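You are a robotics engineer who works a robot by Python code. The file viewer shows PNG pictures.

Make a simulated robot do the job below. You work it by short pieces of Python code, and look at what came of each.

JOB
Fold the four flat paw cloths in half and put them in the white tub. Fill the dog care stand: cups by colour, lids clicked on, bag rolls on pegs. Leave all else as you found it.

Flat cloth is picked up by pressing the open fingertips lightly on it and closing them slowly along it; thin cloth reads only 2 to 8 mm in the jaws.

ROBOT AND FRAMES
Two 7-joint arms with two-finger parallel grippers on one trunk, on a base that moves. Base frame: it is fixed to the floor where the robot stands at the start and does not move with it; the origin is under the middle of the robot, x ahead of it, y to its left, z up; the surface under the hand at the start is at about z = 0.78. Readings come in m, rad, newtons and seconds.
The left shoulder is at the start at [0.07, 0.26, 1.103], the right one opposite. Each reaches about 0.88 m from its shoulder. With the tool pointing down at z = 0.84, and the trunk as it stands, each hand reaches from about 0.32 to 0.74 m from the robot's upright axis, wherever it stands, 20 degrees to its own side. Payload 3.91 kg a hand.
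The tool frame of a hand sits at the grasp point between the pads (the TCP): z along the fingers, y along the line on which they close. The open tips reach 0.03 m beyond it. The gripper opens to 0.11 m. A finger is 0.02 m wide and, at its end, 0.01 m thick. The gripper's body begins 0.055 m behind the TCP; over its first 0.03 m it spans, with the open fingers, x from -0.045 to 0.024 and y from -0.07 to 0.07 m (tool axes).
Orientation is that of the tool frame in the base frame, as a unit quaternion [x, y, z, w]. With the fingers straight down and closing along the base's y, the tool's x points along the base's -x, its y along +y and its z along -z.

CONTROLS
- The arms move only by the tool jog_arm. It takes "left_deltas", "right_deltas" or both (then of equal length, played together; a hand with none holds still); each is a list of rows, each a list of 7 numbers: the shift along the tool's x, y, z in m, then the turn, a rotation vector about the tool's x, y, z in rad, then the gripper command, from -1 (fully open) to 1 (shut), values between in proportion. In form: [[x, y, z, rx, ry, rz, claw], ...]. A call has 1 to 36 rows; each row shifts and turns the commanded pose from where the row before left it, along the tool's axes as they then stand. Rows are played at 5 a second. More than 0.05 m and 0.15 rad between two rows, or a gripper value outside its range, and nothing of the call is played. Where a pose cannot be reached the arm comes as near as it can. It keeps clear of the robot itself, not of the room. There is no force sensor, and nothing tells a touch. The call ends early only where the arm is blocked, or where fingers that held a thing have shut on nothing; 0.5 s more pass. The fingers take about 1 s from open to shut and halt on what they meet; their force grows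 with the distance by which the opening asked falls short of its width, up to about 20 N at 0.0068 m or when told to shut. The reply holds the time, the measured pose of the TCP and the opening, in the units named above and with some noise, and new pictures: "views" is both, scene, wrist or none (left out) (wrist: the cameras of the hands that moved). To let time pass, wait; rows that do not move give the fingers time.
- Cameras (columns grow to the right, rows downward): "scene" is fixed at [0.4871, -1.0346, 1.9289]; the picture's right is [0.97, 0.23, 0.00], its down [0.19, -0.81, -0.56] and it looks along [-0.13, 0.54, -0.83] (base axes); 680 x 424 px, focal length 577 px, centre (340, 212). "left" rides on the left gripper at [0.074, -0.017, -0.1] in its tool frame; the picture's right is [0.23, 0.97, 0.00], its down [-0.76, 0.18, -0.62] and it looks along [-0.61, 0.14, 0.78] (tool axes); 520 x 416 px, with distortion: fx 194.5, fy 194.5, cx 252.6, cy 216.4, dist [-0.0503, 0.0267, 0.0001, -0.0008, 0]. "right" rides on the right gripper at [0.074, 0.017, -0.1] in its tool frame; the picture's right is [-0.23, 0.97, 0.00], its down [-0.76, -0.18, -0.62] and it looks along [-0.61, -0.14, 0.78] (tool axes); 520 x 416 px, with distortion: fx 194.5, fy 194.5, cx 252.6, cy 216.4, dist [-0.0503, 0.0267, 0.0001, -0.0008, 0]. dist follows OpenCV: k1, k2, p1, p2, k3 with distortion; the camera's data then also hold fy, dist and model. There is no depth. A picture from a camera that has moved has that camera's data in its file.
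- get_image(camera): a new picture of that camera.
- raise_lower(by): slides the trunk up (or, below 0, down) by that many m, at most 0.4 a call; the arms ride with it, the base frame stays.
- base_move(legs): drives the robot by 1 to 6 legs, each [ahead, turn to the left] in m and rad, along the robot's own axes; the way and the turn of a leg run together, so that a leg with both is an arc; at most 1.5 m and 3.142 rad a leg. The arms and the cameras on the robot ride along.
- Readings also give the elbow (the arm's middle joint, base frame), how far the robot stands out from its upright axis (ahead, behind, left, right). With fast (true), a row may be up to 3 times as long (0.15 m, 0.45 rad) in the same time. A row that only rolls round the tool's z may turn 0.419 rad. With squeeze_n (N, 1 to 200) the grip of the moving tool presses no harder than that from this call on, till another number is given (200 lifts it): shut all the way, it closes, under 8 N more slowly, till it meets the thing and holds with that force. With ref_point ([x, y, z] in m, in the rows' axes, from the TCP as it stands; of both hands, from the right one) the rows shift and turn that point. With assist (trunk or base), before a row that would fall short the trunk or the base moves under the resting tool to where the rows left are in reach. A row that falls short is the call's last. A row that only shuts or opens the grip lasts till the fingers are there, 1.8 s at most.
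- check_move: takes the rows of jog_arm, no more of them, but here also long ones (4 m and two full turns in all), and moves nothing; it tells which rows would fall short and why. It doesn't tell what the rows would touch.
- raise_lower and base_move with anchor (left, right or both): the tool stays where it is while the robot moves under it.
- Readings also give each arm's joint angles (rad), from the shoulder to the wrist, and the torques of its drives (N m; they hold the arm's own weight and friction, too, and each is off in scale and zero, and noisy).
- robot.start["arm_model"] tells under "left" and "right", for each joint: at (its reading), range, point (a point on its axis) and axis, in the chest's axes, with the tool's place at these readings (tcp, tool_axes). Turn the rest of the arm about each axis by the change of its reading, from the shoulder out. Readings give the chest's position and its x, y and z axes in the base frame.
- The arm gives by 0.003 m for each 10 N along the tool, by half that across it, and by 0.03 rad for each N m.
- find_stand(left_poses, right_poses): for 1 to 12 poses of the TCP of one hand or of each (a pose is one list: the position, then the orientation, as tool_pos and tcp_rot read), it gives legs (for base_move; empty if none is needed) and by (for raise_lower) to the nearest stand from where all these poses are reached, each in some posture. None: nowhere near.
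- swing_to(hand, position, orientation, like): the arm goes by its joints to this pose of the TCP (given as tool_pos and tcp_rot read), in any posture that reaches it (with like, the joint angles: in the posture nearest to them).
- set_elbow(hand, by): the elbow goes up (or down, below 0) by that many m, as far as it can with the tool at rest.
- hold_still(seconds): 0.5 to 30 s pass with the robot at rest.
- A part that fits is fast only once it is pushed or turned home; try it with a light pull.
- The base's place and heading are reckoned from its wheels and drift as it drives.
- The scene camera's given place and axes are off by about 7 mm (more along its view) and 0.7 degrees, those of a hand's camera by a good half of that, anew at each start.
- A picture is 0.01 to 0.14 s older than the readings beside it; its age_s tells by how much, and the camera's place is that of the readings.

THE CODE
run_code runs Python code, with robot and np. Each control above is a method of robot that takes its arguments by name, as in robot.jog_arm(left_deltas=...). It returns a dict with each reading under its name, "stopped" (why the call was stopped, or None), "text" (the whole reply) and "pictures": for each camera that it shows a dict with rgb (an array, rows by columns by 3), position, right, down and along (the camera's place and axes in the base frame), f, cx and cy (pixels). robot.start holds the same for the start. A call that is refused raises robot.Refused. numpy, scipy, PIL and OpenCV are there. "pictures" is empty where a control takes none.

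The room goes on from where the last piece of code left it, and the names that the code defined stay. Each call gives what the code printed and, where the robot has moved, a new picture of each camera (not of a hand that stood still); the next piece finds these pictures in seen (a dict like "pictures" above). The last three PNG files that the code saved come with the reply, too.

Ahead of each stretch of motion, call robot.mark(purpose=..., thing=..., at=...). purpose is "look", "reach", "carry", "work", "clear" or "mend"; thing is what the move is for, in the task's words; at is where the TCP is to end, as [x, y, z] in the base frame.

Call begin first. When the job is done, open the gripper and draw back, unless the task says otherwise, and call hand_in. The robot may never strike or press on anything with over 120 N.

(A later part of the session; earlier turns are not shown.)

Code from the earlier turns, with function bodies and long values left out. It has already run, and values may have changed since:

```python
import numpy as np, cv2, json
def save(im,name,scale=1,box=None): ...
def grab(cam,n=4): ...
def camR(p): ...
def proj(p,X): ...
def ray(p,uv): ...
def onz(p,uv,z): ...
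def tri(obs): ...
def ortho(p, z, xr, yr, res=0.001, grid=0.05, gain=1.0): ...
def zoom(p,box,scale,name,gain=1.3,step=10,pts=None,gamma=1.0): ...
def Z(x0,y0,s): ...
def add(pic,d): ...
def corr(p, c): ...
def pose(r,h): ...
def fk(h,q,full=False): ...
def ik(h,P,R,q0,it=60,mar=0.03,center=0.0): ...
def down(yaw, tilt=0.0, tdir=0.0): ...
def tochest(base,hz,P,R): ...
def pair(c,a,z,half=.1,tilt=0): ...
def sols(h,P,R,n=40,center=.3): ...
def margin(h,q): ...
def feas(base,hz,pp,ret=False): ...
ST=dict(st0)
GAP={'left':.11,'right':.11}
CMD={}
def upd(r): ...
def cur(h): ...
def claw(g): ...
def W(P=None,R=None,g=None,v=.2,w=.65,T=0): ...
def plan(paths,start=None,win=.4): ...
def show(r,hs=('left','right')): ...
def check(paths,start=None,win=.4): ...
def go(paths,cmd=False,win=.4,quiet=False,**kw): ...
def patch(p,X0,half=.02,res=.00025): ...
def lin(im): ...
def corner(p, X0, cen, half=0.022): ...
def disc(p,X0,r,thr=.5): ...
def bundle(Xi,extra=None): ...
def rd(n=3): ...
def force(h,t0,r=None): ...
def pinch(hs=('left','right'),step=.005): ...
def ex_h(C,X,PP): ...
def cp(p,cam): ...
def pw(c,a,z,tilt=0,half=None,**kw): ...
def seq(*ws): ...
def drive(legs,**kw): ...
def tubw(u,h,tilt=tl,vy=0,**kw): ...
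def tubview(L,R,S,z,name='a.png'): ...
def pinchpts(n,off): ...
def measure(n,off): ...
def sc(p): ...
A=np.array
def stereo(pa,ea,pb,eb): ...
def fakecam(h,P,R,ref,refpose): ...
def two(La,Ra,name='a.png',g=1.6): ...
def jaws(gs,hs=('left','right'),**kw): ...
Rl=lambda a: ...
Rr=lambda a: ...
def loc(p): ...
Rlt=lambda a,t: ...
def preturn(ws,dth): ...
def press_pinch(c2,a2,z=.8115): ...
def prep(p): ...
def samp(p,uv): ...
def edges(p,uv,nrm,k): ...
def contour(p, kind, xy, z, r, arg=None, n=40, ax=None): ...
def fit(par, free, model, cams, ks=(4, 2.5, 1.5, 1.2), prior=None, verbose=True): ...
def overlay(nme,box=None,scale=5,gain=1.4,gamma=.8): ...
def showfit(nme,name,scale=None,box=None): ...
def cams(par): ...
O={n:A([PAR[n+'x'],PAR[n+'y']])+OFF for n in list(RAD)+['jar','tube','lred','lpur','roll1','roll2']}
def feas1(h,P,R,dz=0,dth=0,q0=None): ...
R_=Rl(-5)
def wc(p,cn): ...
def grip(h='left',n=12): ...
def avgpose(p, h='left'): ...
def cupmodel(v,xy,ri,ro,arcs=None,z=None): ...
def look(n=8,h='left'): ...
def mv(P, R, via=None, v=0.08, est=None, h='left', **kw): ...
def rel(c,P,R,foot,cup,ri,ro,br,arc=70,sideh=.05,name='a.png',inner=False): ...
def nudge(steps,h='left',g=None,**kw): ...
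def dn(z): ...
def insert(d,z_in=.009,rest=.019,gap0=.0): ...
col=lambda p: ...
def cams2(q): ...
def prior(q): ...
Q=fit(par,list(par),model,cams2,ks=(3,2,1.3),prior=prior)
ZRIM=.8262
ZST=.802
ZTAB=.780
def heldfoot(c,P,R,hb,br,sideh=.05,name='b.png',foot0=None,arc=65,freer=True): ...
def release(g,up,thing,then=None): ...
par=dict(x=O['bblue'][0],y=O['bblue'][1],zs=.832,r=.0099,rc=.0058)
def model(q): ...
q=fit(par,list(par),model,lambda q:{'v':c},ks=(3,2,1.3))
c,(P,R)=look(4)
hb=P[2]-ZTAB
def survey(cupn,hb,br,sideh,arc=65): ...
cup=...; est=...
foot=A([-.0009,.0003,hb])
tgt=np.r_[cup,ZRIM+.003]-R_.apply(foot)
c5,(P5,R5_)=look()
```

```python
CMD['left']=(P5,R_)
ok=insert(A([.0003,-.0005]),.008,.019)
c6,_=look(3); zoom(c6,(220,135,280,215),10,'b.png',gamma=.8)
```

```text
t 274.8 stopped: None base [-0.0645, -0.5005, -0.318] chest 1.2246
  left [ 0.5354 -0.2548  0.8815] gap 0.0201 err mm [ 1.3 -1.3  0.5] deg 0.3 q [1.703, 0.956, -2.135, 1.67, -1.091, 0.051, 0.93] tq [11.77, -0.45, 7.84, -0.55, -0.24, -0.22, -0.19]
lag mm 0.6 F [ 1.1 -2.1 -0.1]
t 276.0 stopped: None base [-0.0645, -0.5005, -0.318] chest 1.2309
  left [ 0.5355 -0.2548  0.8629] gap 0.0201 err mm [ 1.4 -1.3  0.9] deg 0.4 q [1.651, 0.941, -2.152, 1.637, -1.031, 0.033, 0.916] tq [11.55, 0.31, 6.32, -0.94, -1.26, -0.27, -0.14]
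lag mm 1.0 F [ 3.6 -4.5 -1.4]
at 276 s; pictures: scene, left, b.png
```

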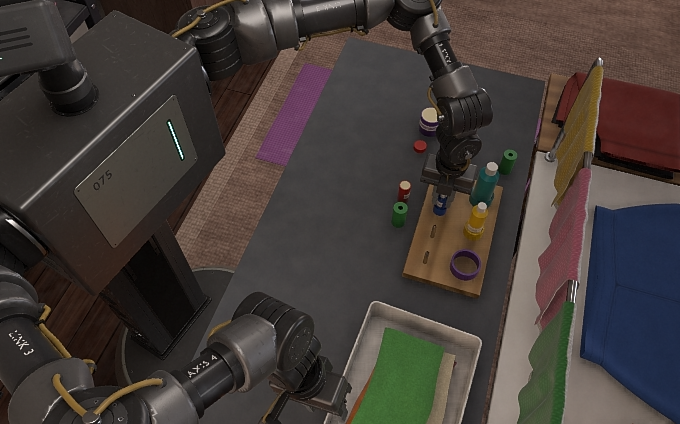

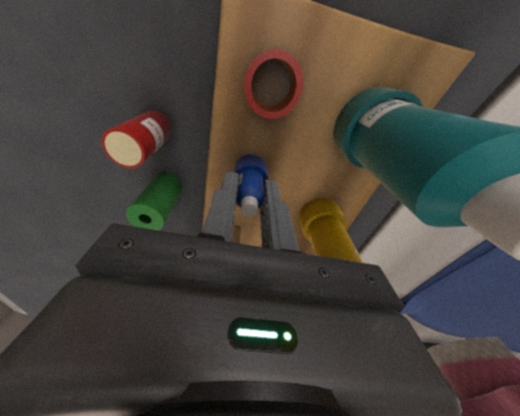

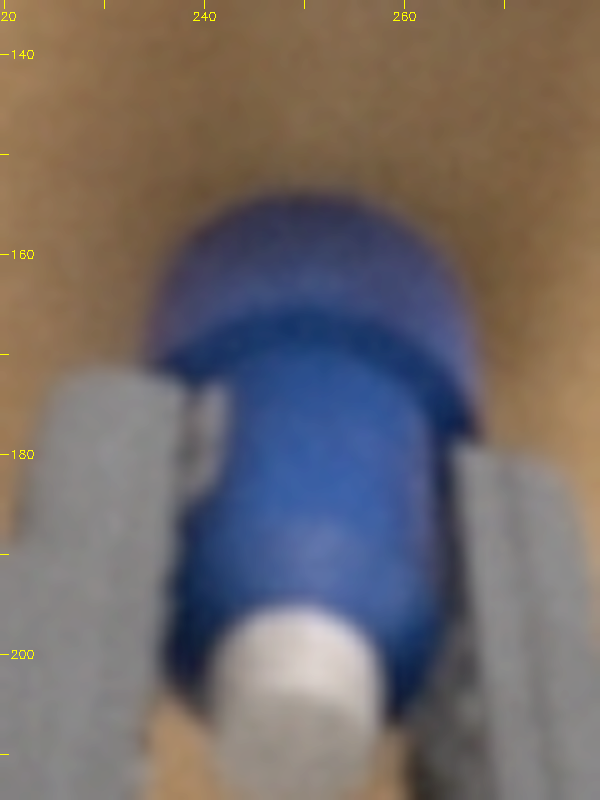

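```python
release(.036,.055,'blue bottle')
R2_=Rl(55)
pth={'left':[W(np.r_[O['tube']+[.02,-.005],.918],Rl(40),.046),W(np.r_[O['tube'],.893],R2_,v=.1)]}
r=check(pth)
print(feas1('left',np.r_[O['cred'],.865],R2_),feas1('left',np.r_[O['cred'],.92],R2_))
if 'every row' in r['text']:
    robot.mark(purpose='reach',thing='red tube',at=[float(x) for x in np.r_[O['tube'],.843]])
    go(pth); c,(P,R)=look()
    par=dict(x=O['tube'][0],y=O['tube'][1],r=.0135,rc=.0118)
    def model(q):
        b=A([q['x'],q['y']]); return [('v','c',b,.8422,q['rc'],None),('v','s',b,(.79,.835),q['r'],None),('v','c',b,.8422,q['r'],[(100,260)])]
    q=fit(par,list(par),model,lambda q:{'v':c},ks=(3,2,1.3)); print({k:round(float(v),4) for k,v in q.items()},P.round(4)); showfit('v','a.png')
```

```text
11 rows: every row is in reach
(np.float64(0.3611446926453523), array([ 1.62441374,  1.07421128, -2.07246806,  1.5591007 , -1.10493531,
        0.05235145,  1.76614366])) (np.float64(0.278170146753721), array([ 1.81252895,  1.09190345, -2.15138697,  1.62621704, -1.18790985,
        0.11190697,  1.80034518]))
t 280.4 stopped: None base [-0.0645, -0.5005, -0.318] chest 1.2335
  left [ 0.4458 -0.2329  0.8936] gap 0.0462 err mm [ 0.4 -0.9  0.6] deg 0.3 q [1.691, 1.147, -2.082, 2.023, -1.169, -0.108, 2.115] tq [9.48, -0.99, 8.07, 0.72, 0.08, -0.17, -0.24]
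fit: 60/77 points, median |res| 0.09 px, inliers 98%
{'x': 0.4466, 'y': -0.2329, 'r': 0.014, 'rc': 0.0119} [ 0.4454 -0.2331  0.8935]
at 280 s; pictures: scene, left, a.png
```

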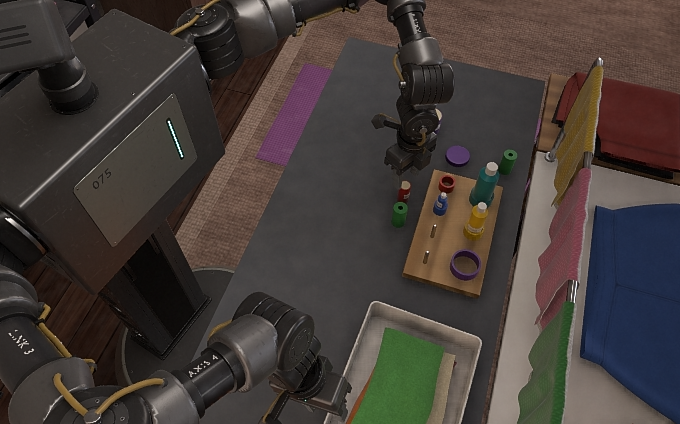

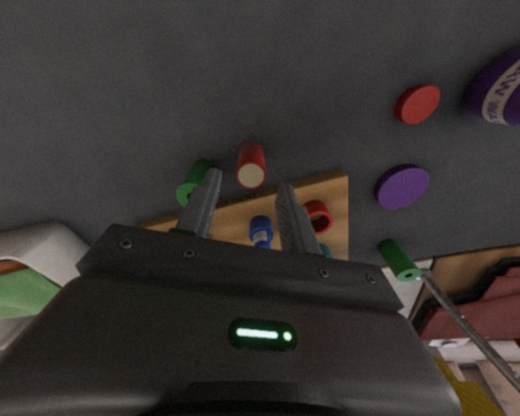

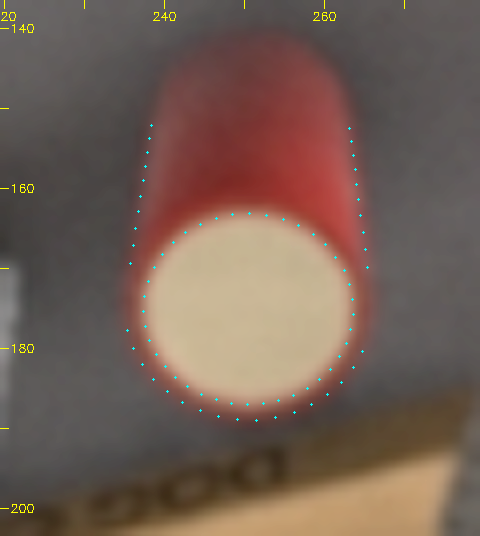

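```python
O['tube']=A([.4464,-.2328])
mv(np.r_[O['tube'],.843],R2_,v=.09,est=(P,R))
r=grip(n=10); c,(P,R)=look(4); hb=P[2]-ZTAB
if .023<ST['left_finger_gap']<.03:
    robot.mark(purpose='carry',thing='red tube',at=[float(x) for x in np.r_[O['cred'],ZST+hb]])
    mv(A([.522,-.21,.868+hb]),R2_,via=[W(np.r_[O['tube'],.845+hb],R2_,v=.12),W((.48,-.22,.868+hb),v=.15)],v=.12,est=(P,R))
    est,foot,br,cup=survey('cred',hb,.0135,.025)
```

```text
t 281.8 stopped: None base [-0.0645, -0.5005, -0.318] chest 1.2335
  left [ 0.447  -0.2327  0.843 ] gap 0.0462 err mm [0.6 0.1 0. ] deg 0.3 q [1.552, 1.108, -2.091, 1.936, -1.051, -0.173, 2.054] tq [9.74, 1.08, 8.1, 0.72, 0.11, -0.1, -0.22]
t 283.9 stopped: None base [-0.0645, -0.5005, -0.318] chest 1.2335
  left [ 0.4473 -0.2322  0.8432] gap 0.0264 err mm [0.9 0.6 0.2] deg 0.4 q [1.55, 1.115, -2.089, 1.937, -1.045, -0.176, 2.047] tq [8.78, 0.39, 7.63, 1.06, 0.16, 0.33, -0.18]
t 286.2 stopped: None base [-0.0645, -0.5005, -0.318] chest 1.2335
  left [ 0.5217 -0.2096  0.93  ] gap 0.0264 err mm [-0.3  0.4 -1.2] deg 0.5 q [1.733, 1.103, -2.004, 1.728, -1.267, 0.044, 1.897] tq [10.99, -1.98, 9.0, -0.43, 0.03, -0.08, -0.17]
fit: 32/34 points, median |res| 0.22 px, inliers 81%
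foot in tool [-0.0028  0.0013  0.0632] r 0.015
fit: 57/62 points, median |res| 0.11 px, inliers 100%
cup [ 0.5413 -0.1854] moved mm [ 0.8 -0.6]
at 286 s; pictures: scene, left, b.png, c.png
```

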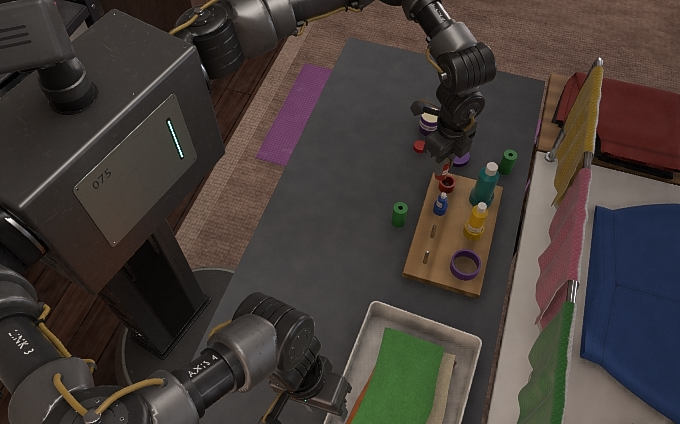

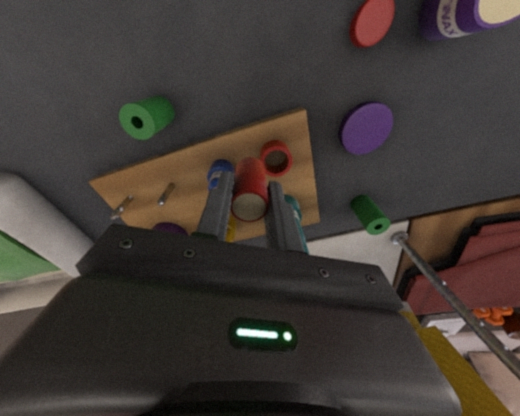

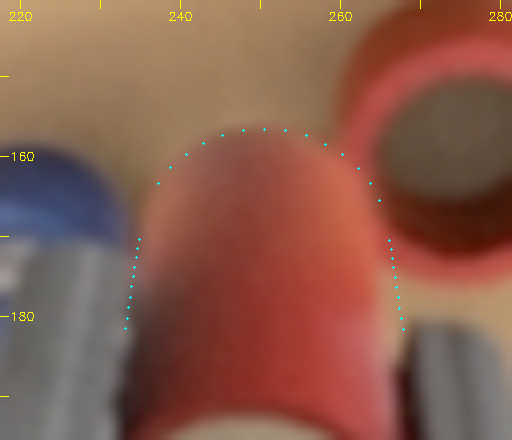

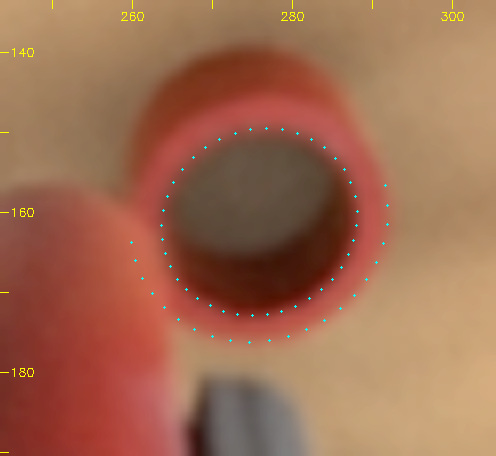

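```python
c=fit.last[0]['v']; P,R=est
def toolfit(c,P,R,items,par,free,ks=(2.5,1.5,1.2),name='b.png'):
    def model(q):
        m=[]
        for kind,xk,yk,zk,rk,arg in items:
            g=lambda k:q[k] if isinstance(k,str) else k
            f=P+R.apply([g(xk),g(yk),g(zk)]); m.append(('v',kind,f[:2],f[2],g(rk),arg))
        return m
    q=fit(par,free,model,lambda q:{'v':c},ks=ks); showfit('v',name); print({k:round(float(v),4) for k,v in q.items()}); return q
q=toolfit(c,P,R,[('c','fx','fy',hb,.0136,[(-70,70)]),('c','tx','ty',hb-.0622,.0118,None)],dict(fx=-.001,fy=0.,tx=-.001,ty=0.),['fx','fy','tx','ty'])
foot=A([q['fx'],(q['fy']+q['ty'])/2,hb]); tgt=np.r_[cup,ZRIM+.003]-R2_.apply(foot)
mv(tgt,R2_,via=[W(tgt+[0,0,.022],R2_,v=.09)],v=.045,est=est)
c5,(P5,R5_)=look(); d=rel(c5,P5,R5_,foot,cup,Q['credri'],Q['credro'],.0136); zoom(c5,(220,130,280,190),14,'c.png',gamma=.8)
```

```text
fit: 51/55 points, median |res| 0.29 px, inliers 76%
{'fx': -0.0013, 'fy': 0.001, 'tx': -0.0001, 'ty': -0.0007}
t 287.9 stopped: None base [-0.0645, -0.5005, -0.318] chest 1.2335
  left [ 0.5397 -0.1852  0.8927] gap 0.0264 err mm [-0.4 -0.4  0.3] deg 0.3 q [1.641, 1.098, -2.016, 1.587, -1.173, 0.044, 1.768] tq [10.99, -0.23, 8.69, -0.66, 0.16, -0.15, -0.27]
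fit: 54/60 points, median |res| 0.18 px, inliers 83%
cup 0.5417 -0.1856 foot [ 0.5407 -0.1858  0.8296] to go mm [1.   0.23] tilt [ 0.0045  0.001  -1.    ]
at 288 s; pictures: scene, left, b.png, a.png, c.png
```

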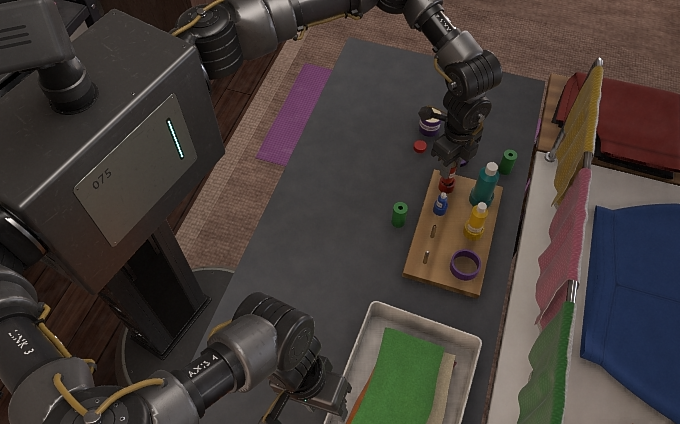

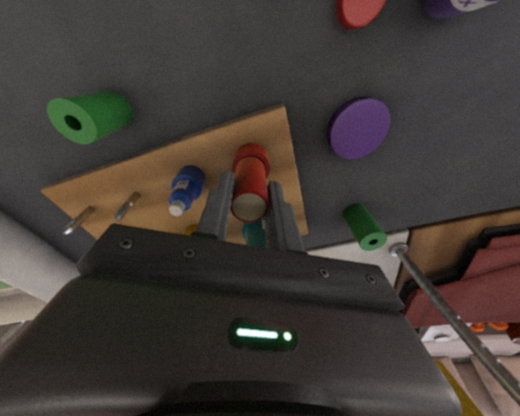

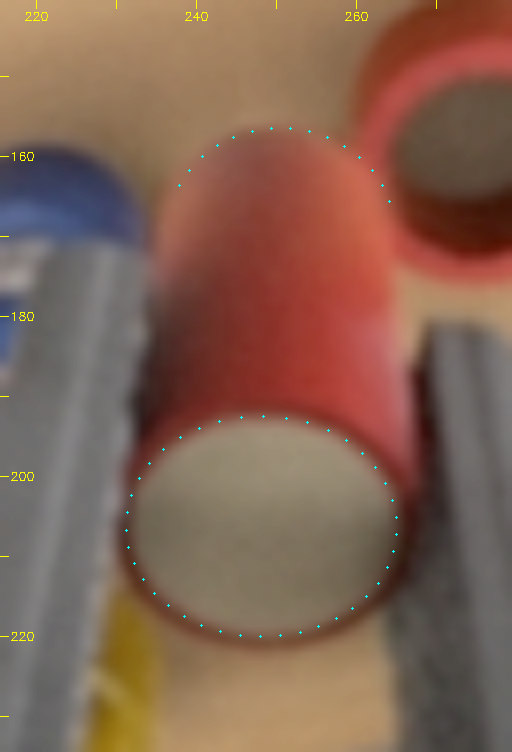

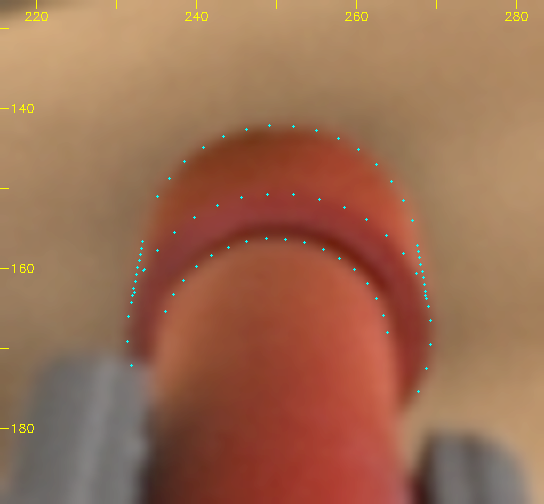

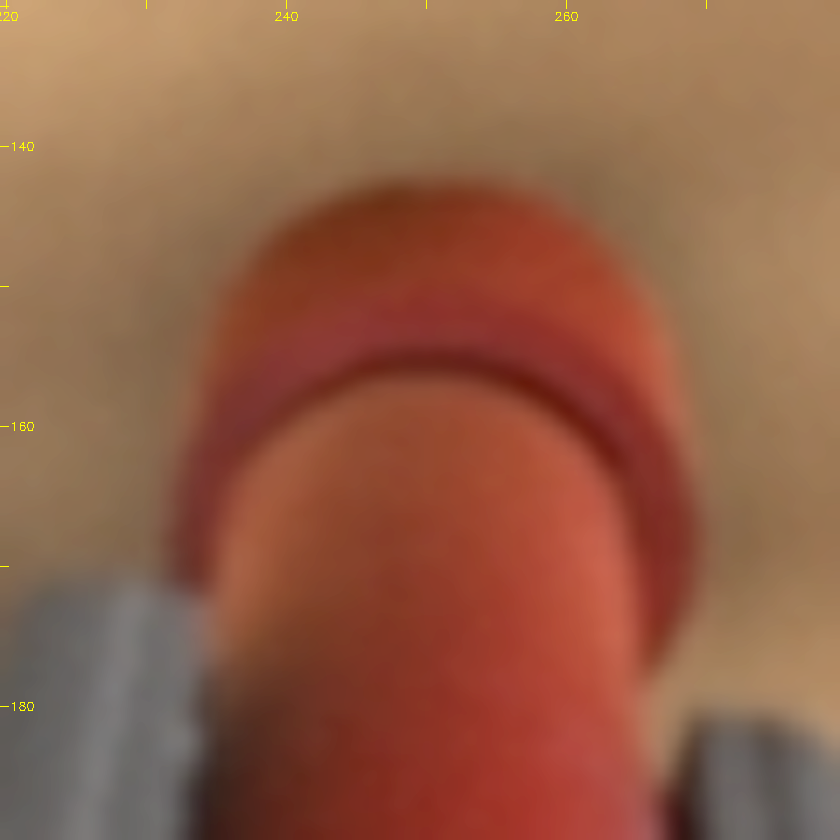

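```python
CMD['left']=(P5,R2_)
ok=insert(d*.85,.0085,.019)
c6,_=look(3); zoom(c6,(220,135,280,225),9,'b.png',gamma=.8)
```

```text
t 289.1 stopped: None base [-0.0645, -0.5005, -0.318] chest 1.2335
  left [ 0.5412 -0.185   0.8844] gap 0.0264 err mm [1.1 0.1 0.1] deg 0.3 q [1.618, 1.089, -2.018, 1.569, -1.154, 0.04, 1.759] tq [11.02, -0.88, 8.5, -1.02, 0.03, 0.0, -0.22]
lag mm 0.2 F [0.1 0.4 0. ]
t 290.2 stopped: None base [-0.0645, -0.5005, -0.318] chest 1.2259
  left [ 0.5412 -0.1849  0.8653] gap 0.0264 err mm [1.1 0.2 0. ] deg 0.3 q [1.588, 1.082, -2.014, 1.555, -1.127, 0.031, 1.754] tq [11.03, 0.14, 8.31, -0.28, -0.3, -0.01, -0.14]
lag mm 0.1 F [ 2.   0.1 -1.7]
at 290 s; pictures: scene, left, b.png
```

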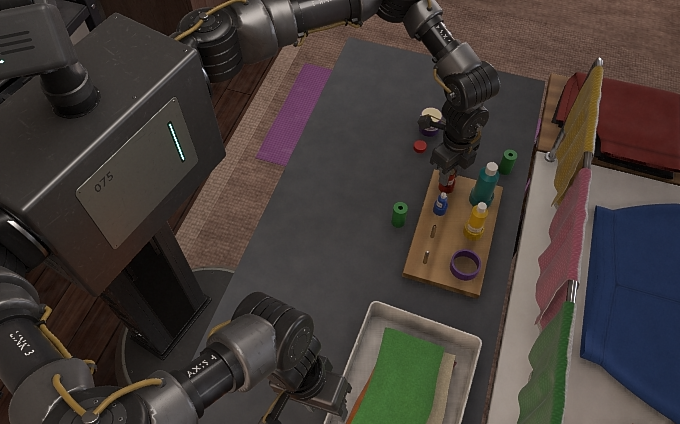

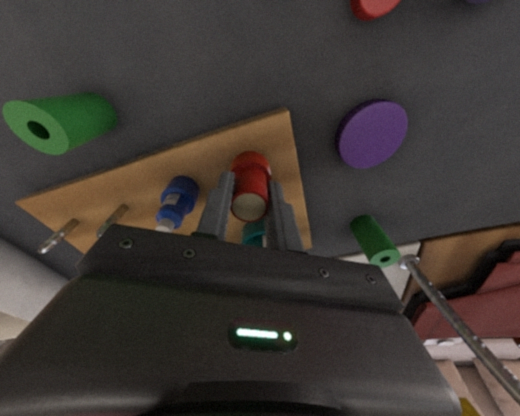

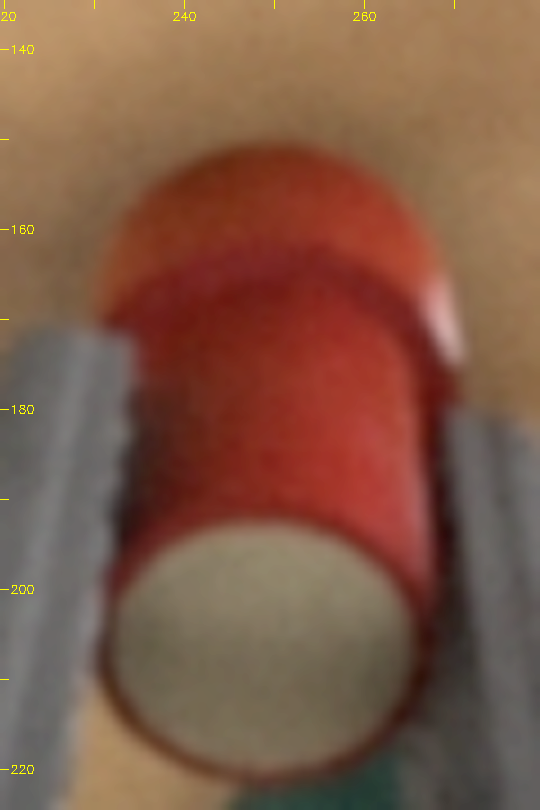

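```python
release(.042,.05,'red tube')
for n,zs_ in(('jar',(.84,.9)),('cpur',(.86,.93)),('lred',(.812,.88)),('lpur',(.812,.88)),('pegR',(.86,.93)),('roll2',(.845,.93))): print(n,[round(float(feas1('left',np.r_[O[n],z],R2_)[0]),2) for z in zs_],feas1('left',np.r_[O[n],zs_[0]],R2_)[1].round(2))
pth={'left':[W((.50,-.10,.915),R2_,.078),W(np.r_[O['jar'],.888],R2_,v=.14)]}
r=check(pth)
if 'every row' in r['text']:
    robot.mark(purpose='reach',thing='purple jar',at=[float(x) for x in np.r_[O['jar'],.841]])
    go(pth); c,(P,R)=look(); Vj=c
    par=dict(x=O['jar'][0],y=O['jar'][1],r=.027,rc=.0255,z=.8359)
    def model(q):
        b=A([q['x'],q['y']]); return [('v','c',b,q['z'],q['rc'],None),('v','s',b,(.79,.83),q['r'],None),('v','c',b,q['z'],q['r'],[(100,260)]),('v','c',b,ZTAB,q['r'],[(-60,60)])]
    q=fit(par,['x','y','r','rc'],model,lambda q:{'v':c},ks=(4,2,1.3)); print({k:round(float(v),4) for k,v in q.items()},P.round(4)); showfit('v','a.png')
```

```text
jar [0.4, 0.18] [ 1.47  1.44 -1.98  1.42 -1.07  0.09  1.28]
cpur [0.39, 0.35] [ 1.61  0.54 -2.1   1.24 -1.08  0.21  2.02]
lred [0.47, 0.25] [ 1.39  1.39 -1.96  1.61 -1.   -0.03  1.49]
lpur [0.45, 0.31] [ 1.43  1.13 -2.01  1.19 -1.01  0.17  1.39]
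pegR [0.39, 0.36] [ 1.64  0.65 -2.09  1.67 -1.07  0.02  2.29]
roll2 [-0.04, -0.02] [ 1.38  0.64 -2.54  0.29 -0.85  0.94  1.38]
9 rows: every row is in reach
t 294.0 stopped: None base [-0.0645, -0.5005, -0.318] chest 1.2259
  left [0.4705 0.007  0.8872] gap 0.0763 err mm [-0.9 -0.6 -0.8] deg 0.5 q [1.639, 1.484, -1.997, 1.461, -1.211, 0.073, 1.271] tq [5.66, -1.59, 8.62, -0.83, 0.18, 0.01, -0.25]
fit: 76/90 points, median |res| 0.06 px, inliers 93%
{'x': 0.4739, 'y': 0.0056, 'r': 0.0253, 'rc': 0.0253, 'z': 0.8359} [0.47   0.0068 0.8873]
at 294 s; pictures: scene, left, a.png
```

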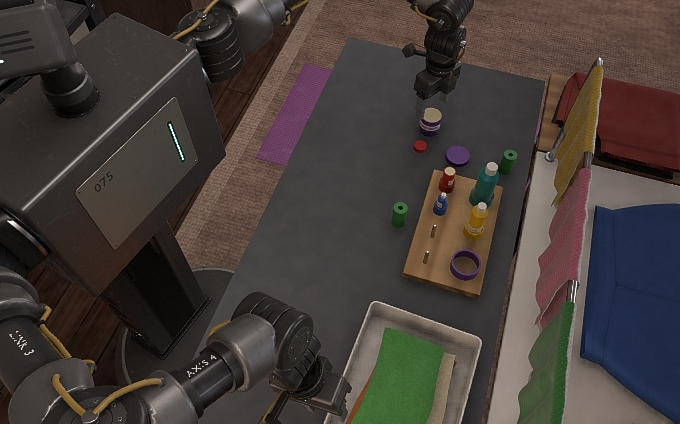

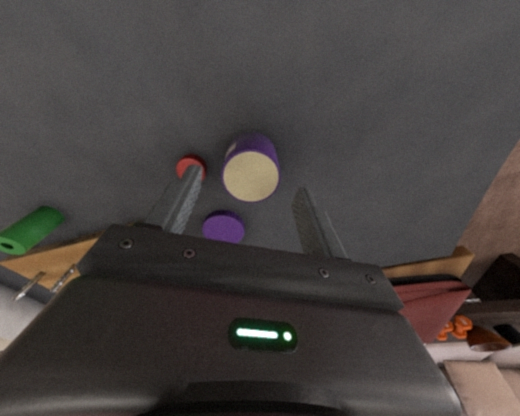

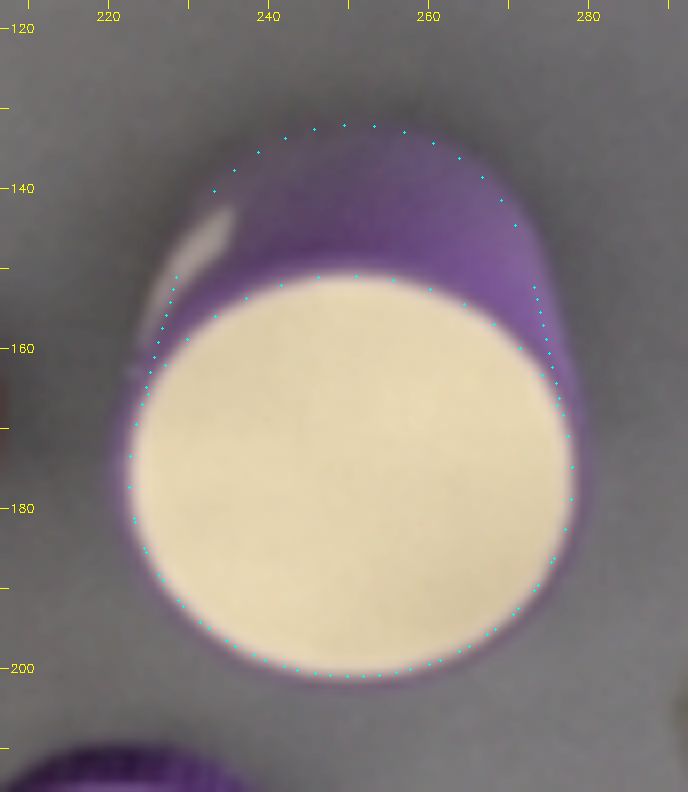

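```python
print(O);print(Q);print(cur('left'),GAP,CMD)
```

```text
{'cred': array([ 0.54047256, -0.18483968]), 'cblue': array([ 0.53449784, -0.25463133]), 'cteal': array([ 0.62433502, -0.20189118]), 'cyel': array([ 0.61643993, -0.29603727]), 'cpur': array([ 0.60859688, -0.39084089]), 'jar': array([0.47142286, 0.00758316]), 'tube': array([ 0.4464, -0.2328]), 'lred': array([ 0.45852408, -0.06121943]), 'lpur': array([ 0.5555047 , -0.06920078]), 'roll1': array([ 0.44597793, -0.2951761 ]), 'roll2': array([ 0.67563868, -0.07765284]), 'bteal': array([ 0.4599, -0.4861]), 'byel': array([ 0.43947793, -0.41378668]), 'bblue': array([ 0.4452, -0.3477]), 'pegR': array([ 0.52281814, -0.39680954]), 'pegL': array([ 0.529 , -0.3255])}
{'l0': np.float64(0.0016091439682681657), 'l1': np.float64(0.002644043641036467), 'l2': np.float64(-0.009100319581350507), 'l3': np.float64(-5.7470266544845295e-05), 'l4': np.float64(0.0008760337215368986), 'l5': np.float64(0.0017822440791759075), 'V1_0': np.float64(2.317218298388497e-05), 'V1_1': np.float64(8.344662347390404e-05), 'V1_2': np.float64(0.0001643020985177644), 'V1_3': np.float64(0.0006682960688386454), 'V1_4': np.float64(-0.00017681439972558555), 'V1_5': np.float64(-0.00016723044284630567), 'V4_0': np.float64(-0.0001513902699710288), 'V4_1': np.float64(-8.075487345369593e-05), 'V4_2': np.float64(8.53731908341108e-05), 'V4_3': np.float64(-4.212716606246547e-05), 'V4_4': np.float64(0.00017310140424887759), 'V4_5': np.float64(0.0008318205595539625), 'V6_0': np.float64(-0.0001639677872733276), 'V6_1': np.float64(0.00016385117688104926), 'V6_2': np.float64(9.174493303777558e-05), 'V6_3': np.float64(0.0004134721418310002), 'V6_4': np.float64(0.0005897577907936675), 'V6_5': np.float64(0.0005397504660187678), 'V7_0': np.float64(3.491288531037089e-05),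 'V7_1': np.float64(0.0002666662902122152), 'V7_2': np.float64(-0.00030724534131501276), 'V7_3': np.float64(-0.00033365997348559887), 'V7_4': np.float64(0.00035100978557369176), 'V7_5': np.float64(0.0005464968670856789), 'V8_0': np.float64(4.4176129303008396e-05), 'V8_1': np.float64(-0.00040684681997244524), 'V8_2': np.float64(-0.00013974876737575108), 'V8_3': np.float64(-0.0008333920130013396), 'V8_4': np.float64(-0.000609481273063959), 'V8_5': np.float64(-0.0016981228019374418), 'zrim': np.float64(0.8261527593612575), 'zst': np.float64(0.8020416800292463), 'zroll': np.float64(0.839939963962865), 'ztube': np.float64(0.8421677698193614), 'rollr': np.float64(0.01579295495355572), 'rollh': np.float64(0.005061708227037091), 'tubec': np.float64(0.011817494391643387), 'tuber': np.float64(0.013514263584801942), 'br': np.float64(0.02140318274198245), 'fx': np.float64(-0.002985725295042698), 'yzc': np.float64(0.8868925275752811), 'yrc': np.float64(0.009338753631572291), 'yzs': np.float64(0.8659451119744381), 'yr': np.float64(0.017095080449221003), 'bzc': np.float64(0.8431796333533639), 'brc': np.float64(0.005914003064275971), 'bzs': np.float64(0.8041037227037614), 'bbr': np.float64(0.010321955469398061), 'credx': np.float64(0.54047256409614), 'credy': np.float64(-0.18483968143489166), 'cbluex': np.float64(0.5344978417493584), 'cbluey': np.float64(-0.25463132586768494), 'ctealx': np.float64(0.6243350216494575), 'ctealy': np.float64(-0.20189118496988545), 'cyelx': np.float64(0.6164399329090601), 'cyely': np.float64(-0.2960372736498837), 'cpurx': np.float64(0.6085968828701267), 'cpury': np.float64(-0.39084088778699727), 'roll1x': np.float64(0.4459779261820598), 'roll1y': np.float64(-0.2951761004326074), 'tubex': np.float64(0.4454298957343324), 'tubey': np.float64(-0.2319625701898396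), 'byelx': np.float64(0.4394779305430604), 'byely': np.float64(-0.4137866842654338), 'bbluex': np.float64(0.4447069586785616), 'bbluey': np.float64(-0.34653810544046765), 'credri': np.float64(0.014069997060450567), 'credro': np.float64(0.01842399213523865), 'cblueri': np.float64(0.010745905764022777), 'cbluero': np.float64(0.01521666321295927), 'ctealri': np.float64(0.022528811568501353), 'ctealro': np.float64(0.02704829438246374), 'cyelri': np.float64(0.01770623444425097), 'cyelro': np.float64(0.02203527377369537), 'cpurri': np.float64(0.027518073490465016), 'cpurro': np.float64(0.03186931979185865)}
(array([0.4705, 0.007 , 0.8872]), Rotation.from_matrix(array([[-0.82253254,  0.56871199,  0.0026258 ],
                            [ 0.568696  ,  0.82253254, -0.00500781],
                            [-0.00500781, -0.0026258 , -0.99998401]]))) {'left': np.float64(0.07799999999999999), 'right': np.float64(0.04499999999999999)} {'left': (array([0.47142286, 0.00758316, 0.888     ]), Rotation.from_matrix(array([[-0.81915204,  0.57357644,  0.        ],
                            [ 0.57357644,  0.81915204,  0.        ],
                            [ 0.        ,  0.        , -1.        ]]))), 'right': (array([ 0.40108853, -0.79550941,  0.97797777]), Rotation.from_matrix(array([[-1.39173101e-01, -9.56525503e-01,  2.56300236e-01],
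                            [-9.90268069e-01,  1.34430893e-01, -3.60206491e-02],
                            [-2.77555756e-17, -2.58819045e-01, -9.65925826e-01]])))}
at 294 s; pictures: none, as the robot has not moved
```

```python
c,(P,R)=look(); zoom(c,(0,0,520,416),2.2,'a.png',gain=1.2,gamma=.8,step=20)
s=grab('scene',4); zoom(s,(200,60,560,330),3.5,'b.png',gain=1.2,gamma=.85,step=20)
print(P,R.as_quat())
```

```text
[0.47000359 0.00680503 0.88728319] [ 0.2983294   0.95445695 -0.00237016  0.00242481]
at 294 s; pictures: a.png, b.png
```

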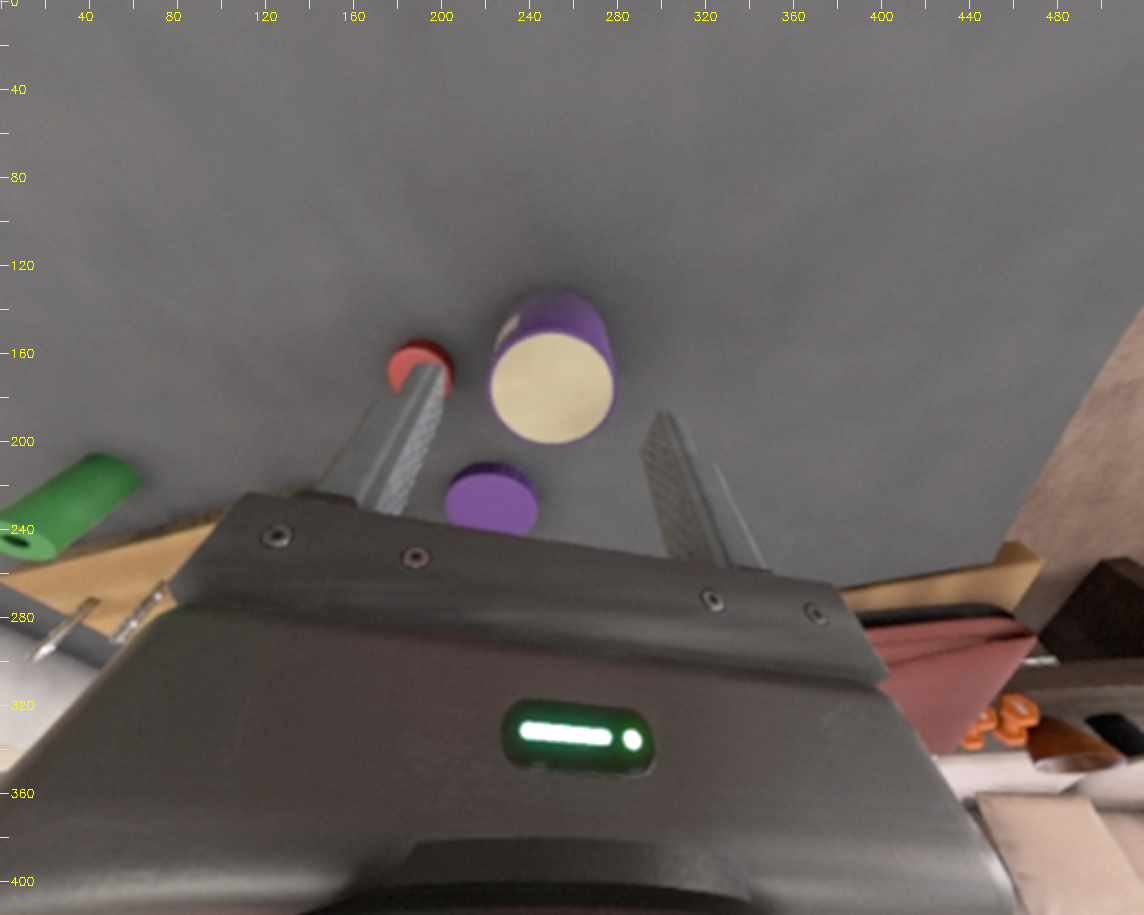

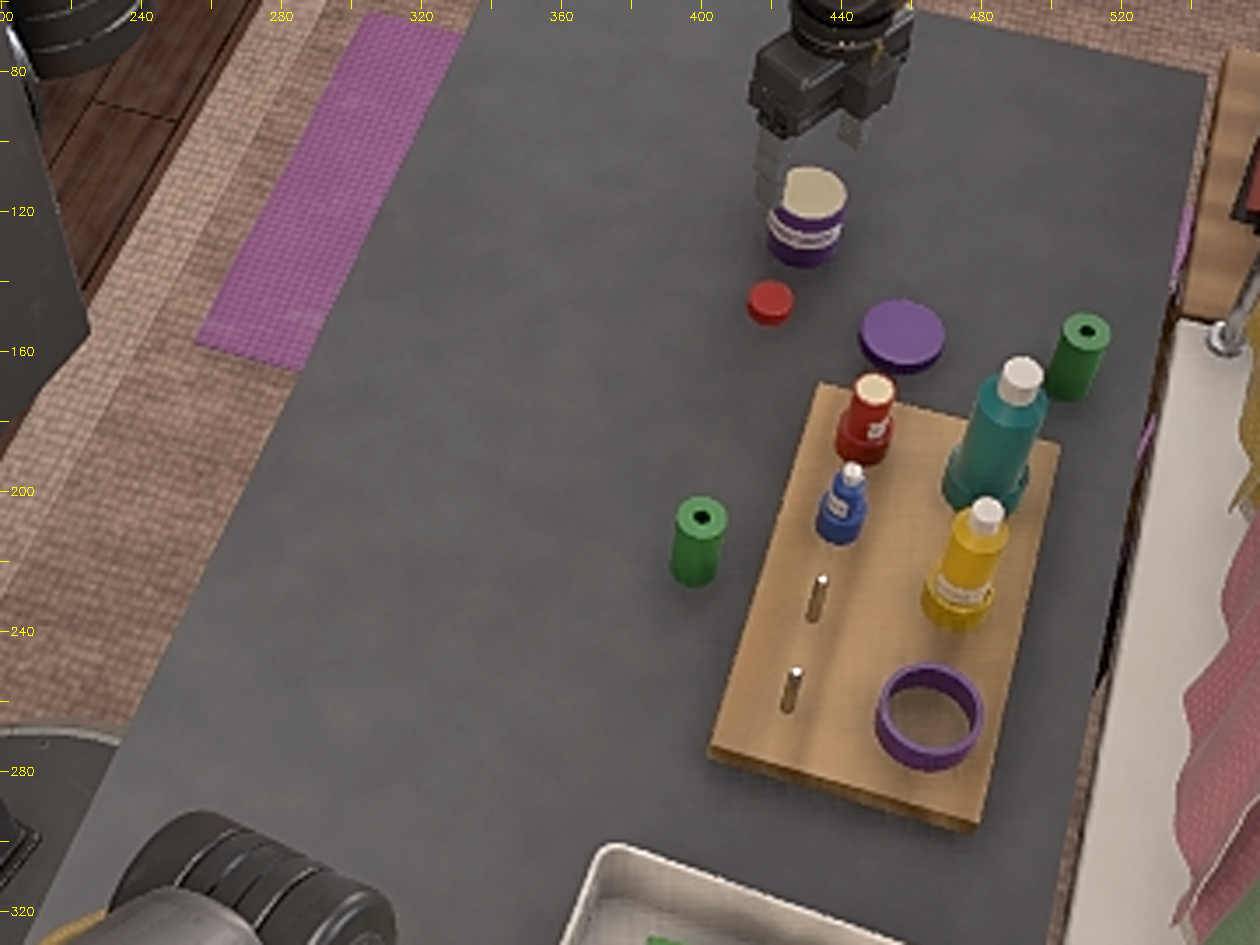

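```python
O['jar']=A([0.4739,0.0056])
J=O['jar']; cu=O['cpur']
for deg in (55,35,15):
    Rr=Rl(deg)
    check({'left':[W(np.r_[J,.841],R2_),W(np.r_[J,.93]),W(A([.50,-.15,.95]),v=.25),W(A([.53,-.33,.945]),Rr,v=.25),W(np.r_[cu,.92],Rr),W(np.r_[cu,.86],Rr)]})
```

```text
17 rows: every row is in reach
17 rows: every row is in reach
18 rows: every row is in reach
at 294 s; pictures: scene
```

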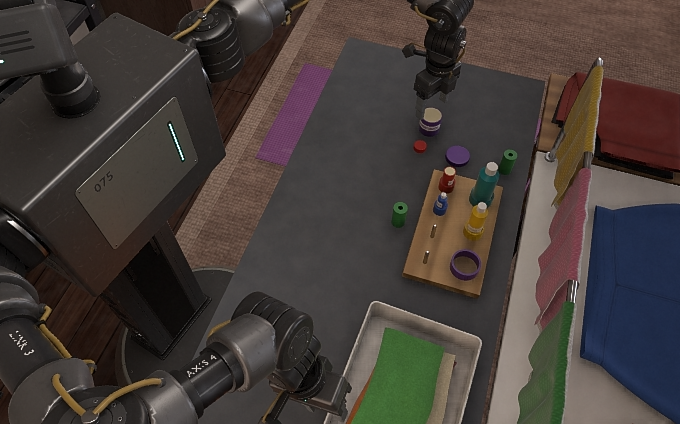

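```python
robot.mark(purpose='reach',thing='purple jar',at=[float(J[0]),float(J[1]),.841])
r=mv(np.r_[J,.8415],R2_,via=[W(np.r_[J,.872],R2_,v=.08)],v=.09,est=(P,R))
if not r['stopped']:
    r=grip(n=12)
    c,(P,R)=look(); print(P,R.apply([0,0,1])); zoom(c,(170,100,340,260),6,'a.png',gain=1.2,gamma=.8)
```

```text
t 295.4 stopped: None base [-0.0645, -0.5005, -0.318] chest 1.2257
  left [0.4749 0.0051 0.8414] gap 0.0763 err mm [ 1.  -0.5 -0.1] deg 0.3 q [1.59, 1.408, -2.149, 1.407, -1.023, 0.113, 1.302] tq [6.39, 0.33, 8.22, -1.04, 0.1, -0.14, -0.17]
t 296.7 stopped: None base [-0.0645, -0.5005, -0.316] chest 1.2257
  left [0.4748 0.0061 0.8412] gap 0.0533 err mm [ 0.9  0.5 -0.3] deg 0.6 q [1.587, 1.408, -2.147, 1.401, -1.019, 0.119, 1.29] tq [6.96, -0.12, 7.57, -0.96, 0.03, -0.22, -0.18]
[0.47447224 0.00603552 0.84127112] [-3.27426410e-03 -4.97777143e-04 -9.99994516e-01]
at 297 s; pictures: scene, left, a.png
```

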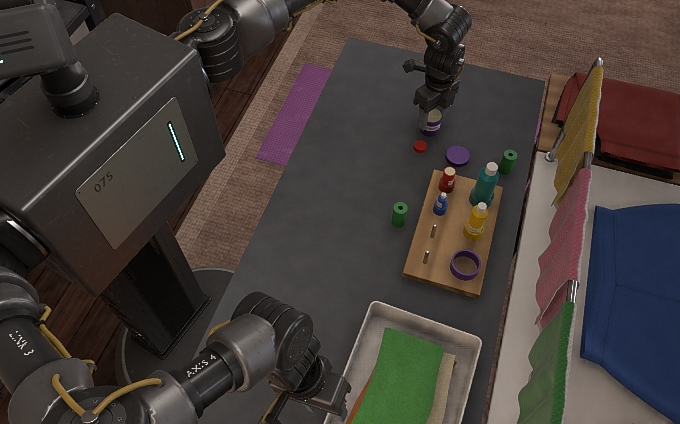

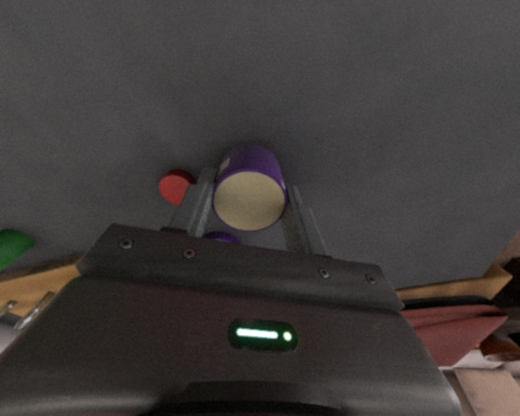

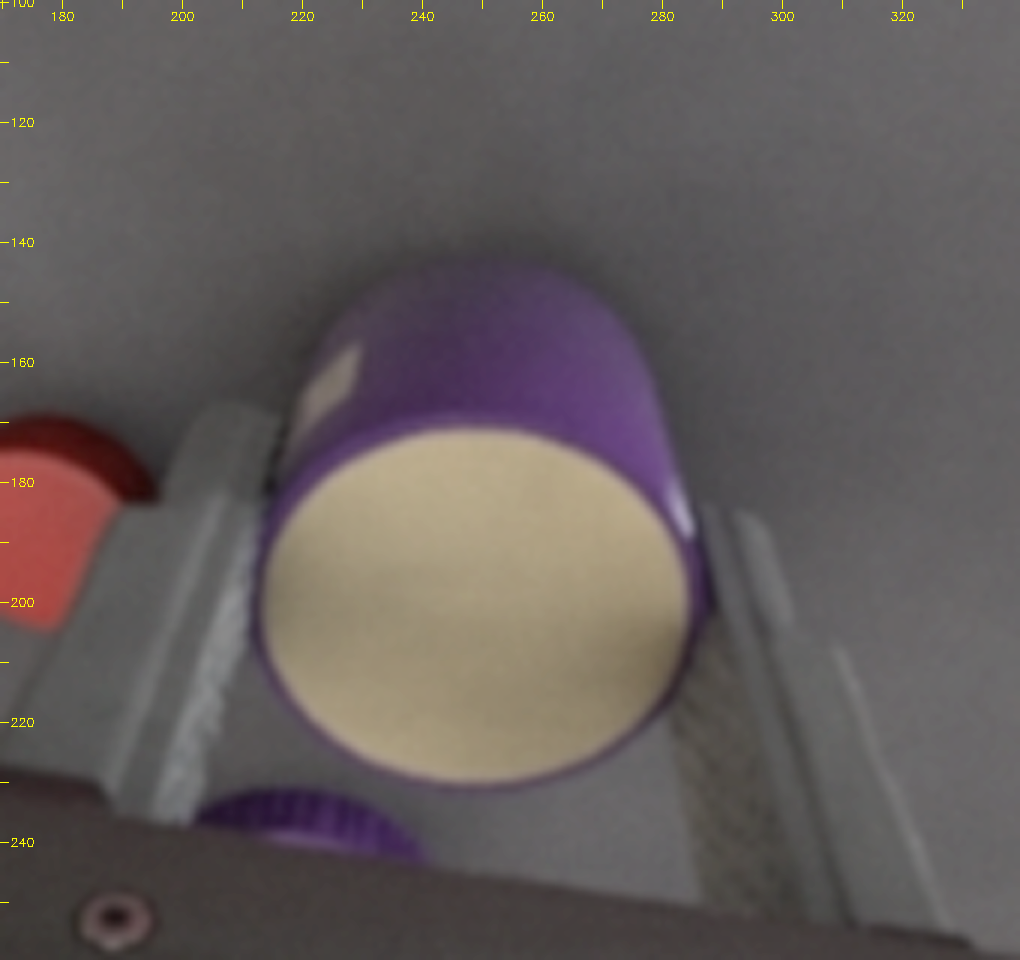

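```python
hb=P[2]-ZTAB; print(hb)
q=toolfit(c,P,R,[('c','x','y','zt','rc',None),('c','x','y',hb,'r',[(-60,60)])],dict(x=0.,y=0.,zt=P[2]-.836,rc=.0253,r=.0268),['x','y','zt','rc'],name='a.png')
robot.mark(purpose='carry',thing='purple jar',at=[float(cu[0]),float(cu[1]),.865])
r=go({'left':[W(np.r_[J,.90],R2_,v=.15),W(A([.48,-.06,.955]),v=.25),W(A([.52,-.27,.955]),v=.25),W(A([.565,-.385,.95]),v=.2),W(np.r_[cu,.918],v=.1)]})
c,(P,R)=look(); zoom(c,(150,60,370,260),5,'b.png',gain=1.2,gamma=.8)
```

```text
0.06127111825235798
fit: 50/53 points, median |res| 0.10 px, inliers 98%
{'x': -0.0011, 'y': -0.0002, 'zt': 0.0066, 'rc': 0.0255, 'r': 0.0268}
t 301.0 stopped: None base [-0.0645, -0.5005, -0.318] chest 1.2258
  left [ 0.6112 -0.3899  0.9187] gap 0.0533 err mm [2.6 0.9 0.7] deg 0.6 q [1.696, 0.569, -2.059, 1.285, -1.173, 0.236, 2.026] tq [16.75, -0.39, 8.18, -1.76, -0.07, 0.13, -0.27]
at 301 s; pictures: scene, left, a.png, b.png
```

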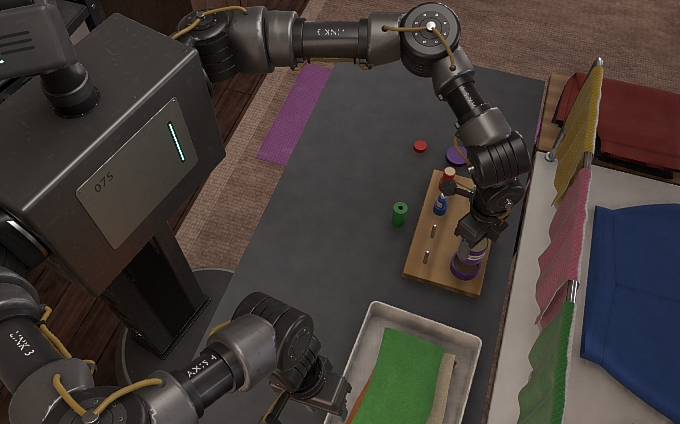

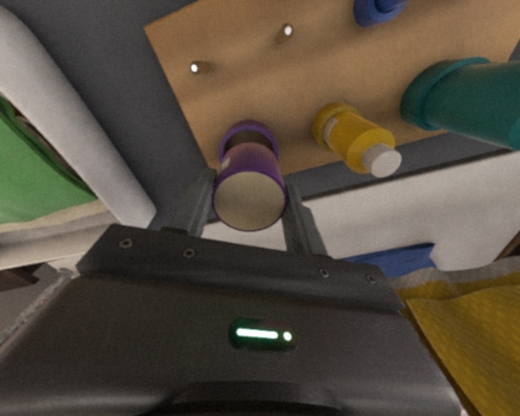

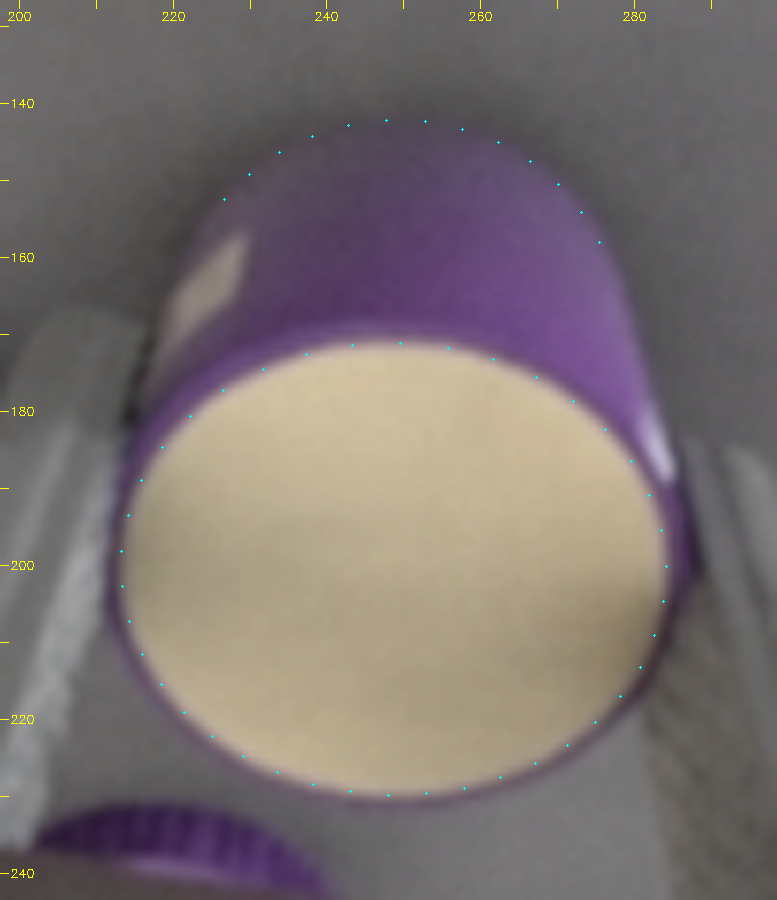

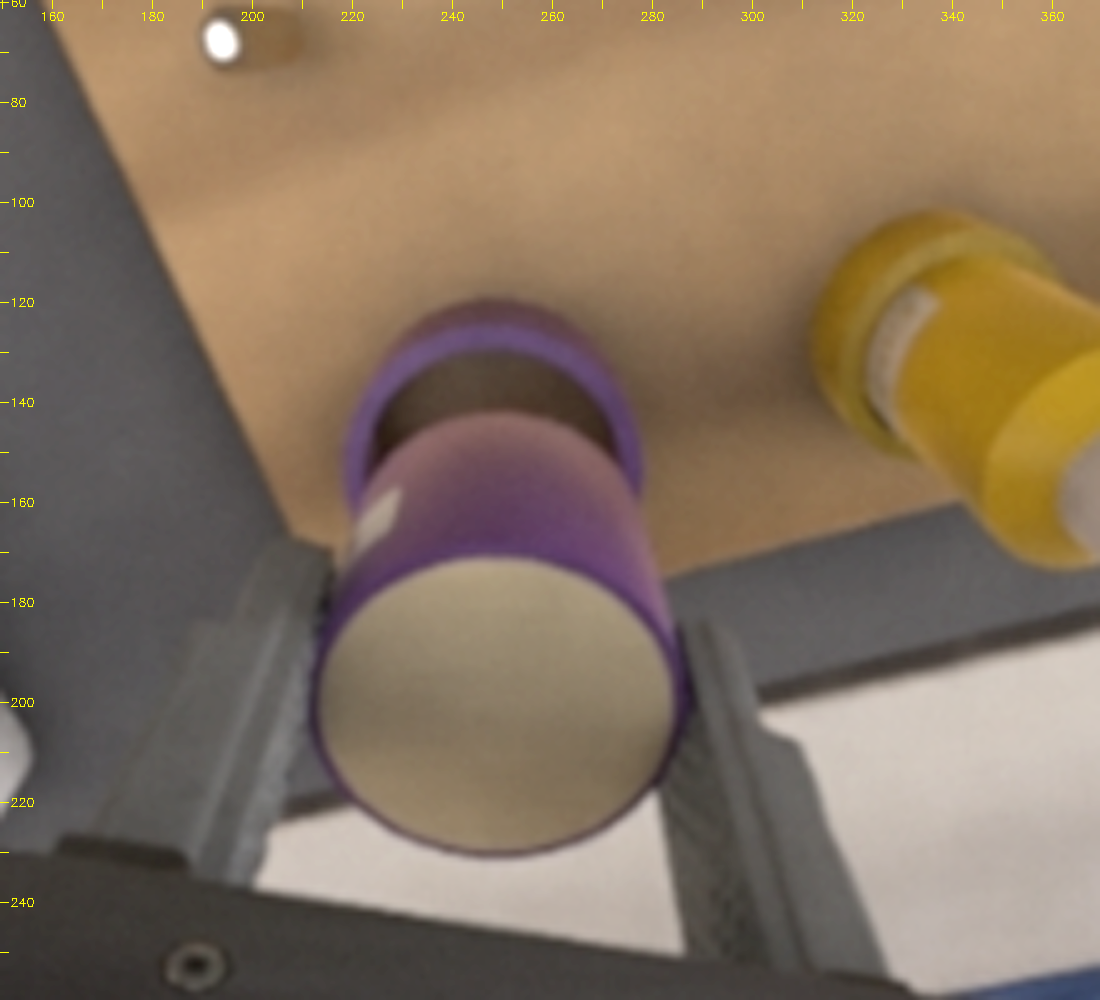

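```python
PV=[c]
q=toolfit(c,P,R,[('c','x','y','zt',.0255,None),('c','x2','y2',hb,.0269,[(-65,65)])],dict(x=-.0011,y=-.0002,x2=-.0011,y2=-.0002,zt=.0066),['x','y','x2','y2','zt'],name='a.png')
foot=A([q['x2'],q['y2'],hb])
par=dict(cx=cu[0],cy=cu[1])
q=fit(par,list(par),lambda q:[('v','c',A([q['cx'],q['cy']]),ZRIM,Q['cpurri'],[(-80,80)]),('v','c',A([q['cx'],q['cy']]),ZRIM,Q['cpurro'],[(-100,100)]),('v','c',A([q['cx'],q['cy']]),ZST,Q['cpurro'],[(-50,50)])],lambda q:{'v':c},ks=(3,2,1.3)); showfit('v','c.png')
cup=A([q['cx'],q['cy']]); print(cup,(cup-cu)*1000, P+R.apply(foot))
```

```text
fit: 41/54 points, median |res| 0.10 px, inliers 100%
{'x': -0.0011, 'y': -0.0001, 'x2': -0.001, 'y2': -0.0002, 'zt': 0.0068}
fit: 50/50 points, median |res| 0.12 px, inliers 92%
[ 0.60918726 -0.3917276 ] [ 0.59038048 -0.8867169 ] [ 0.6115022  -0.39081604  0.85750897]
at 301 s; pictures: a.png, c.png
```

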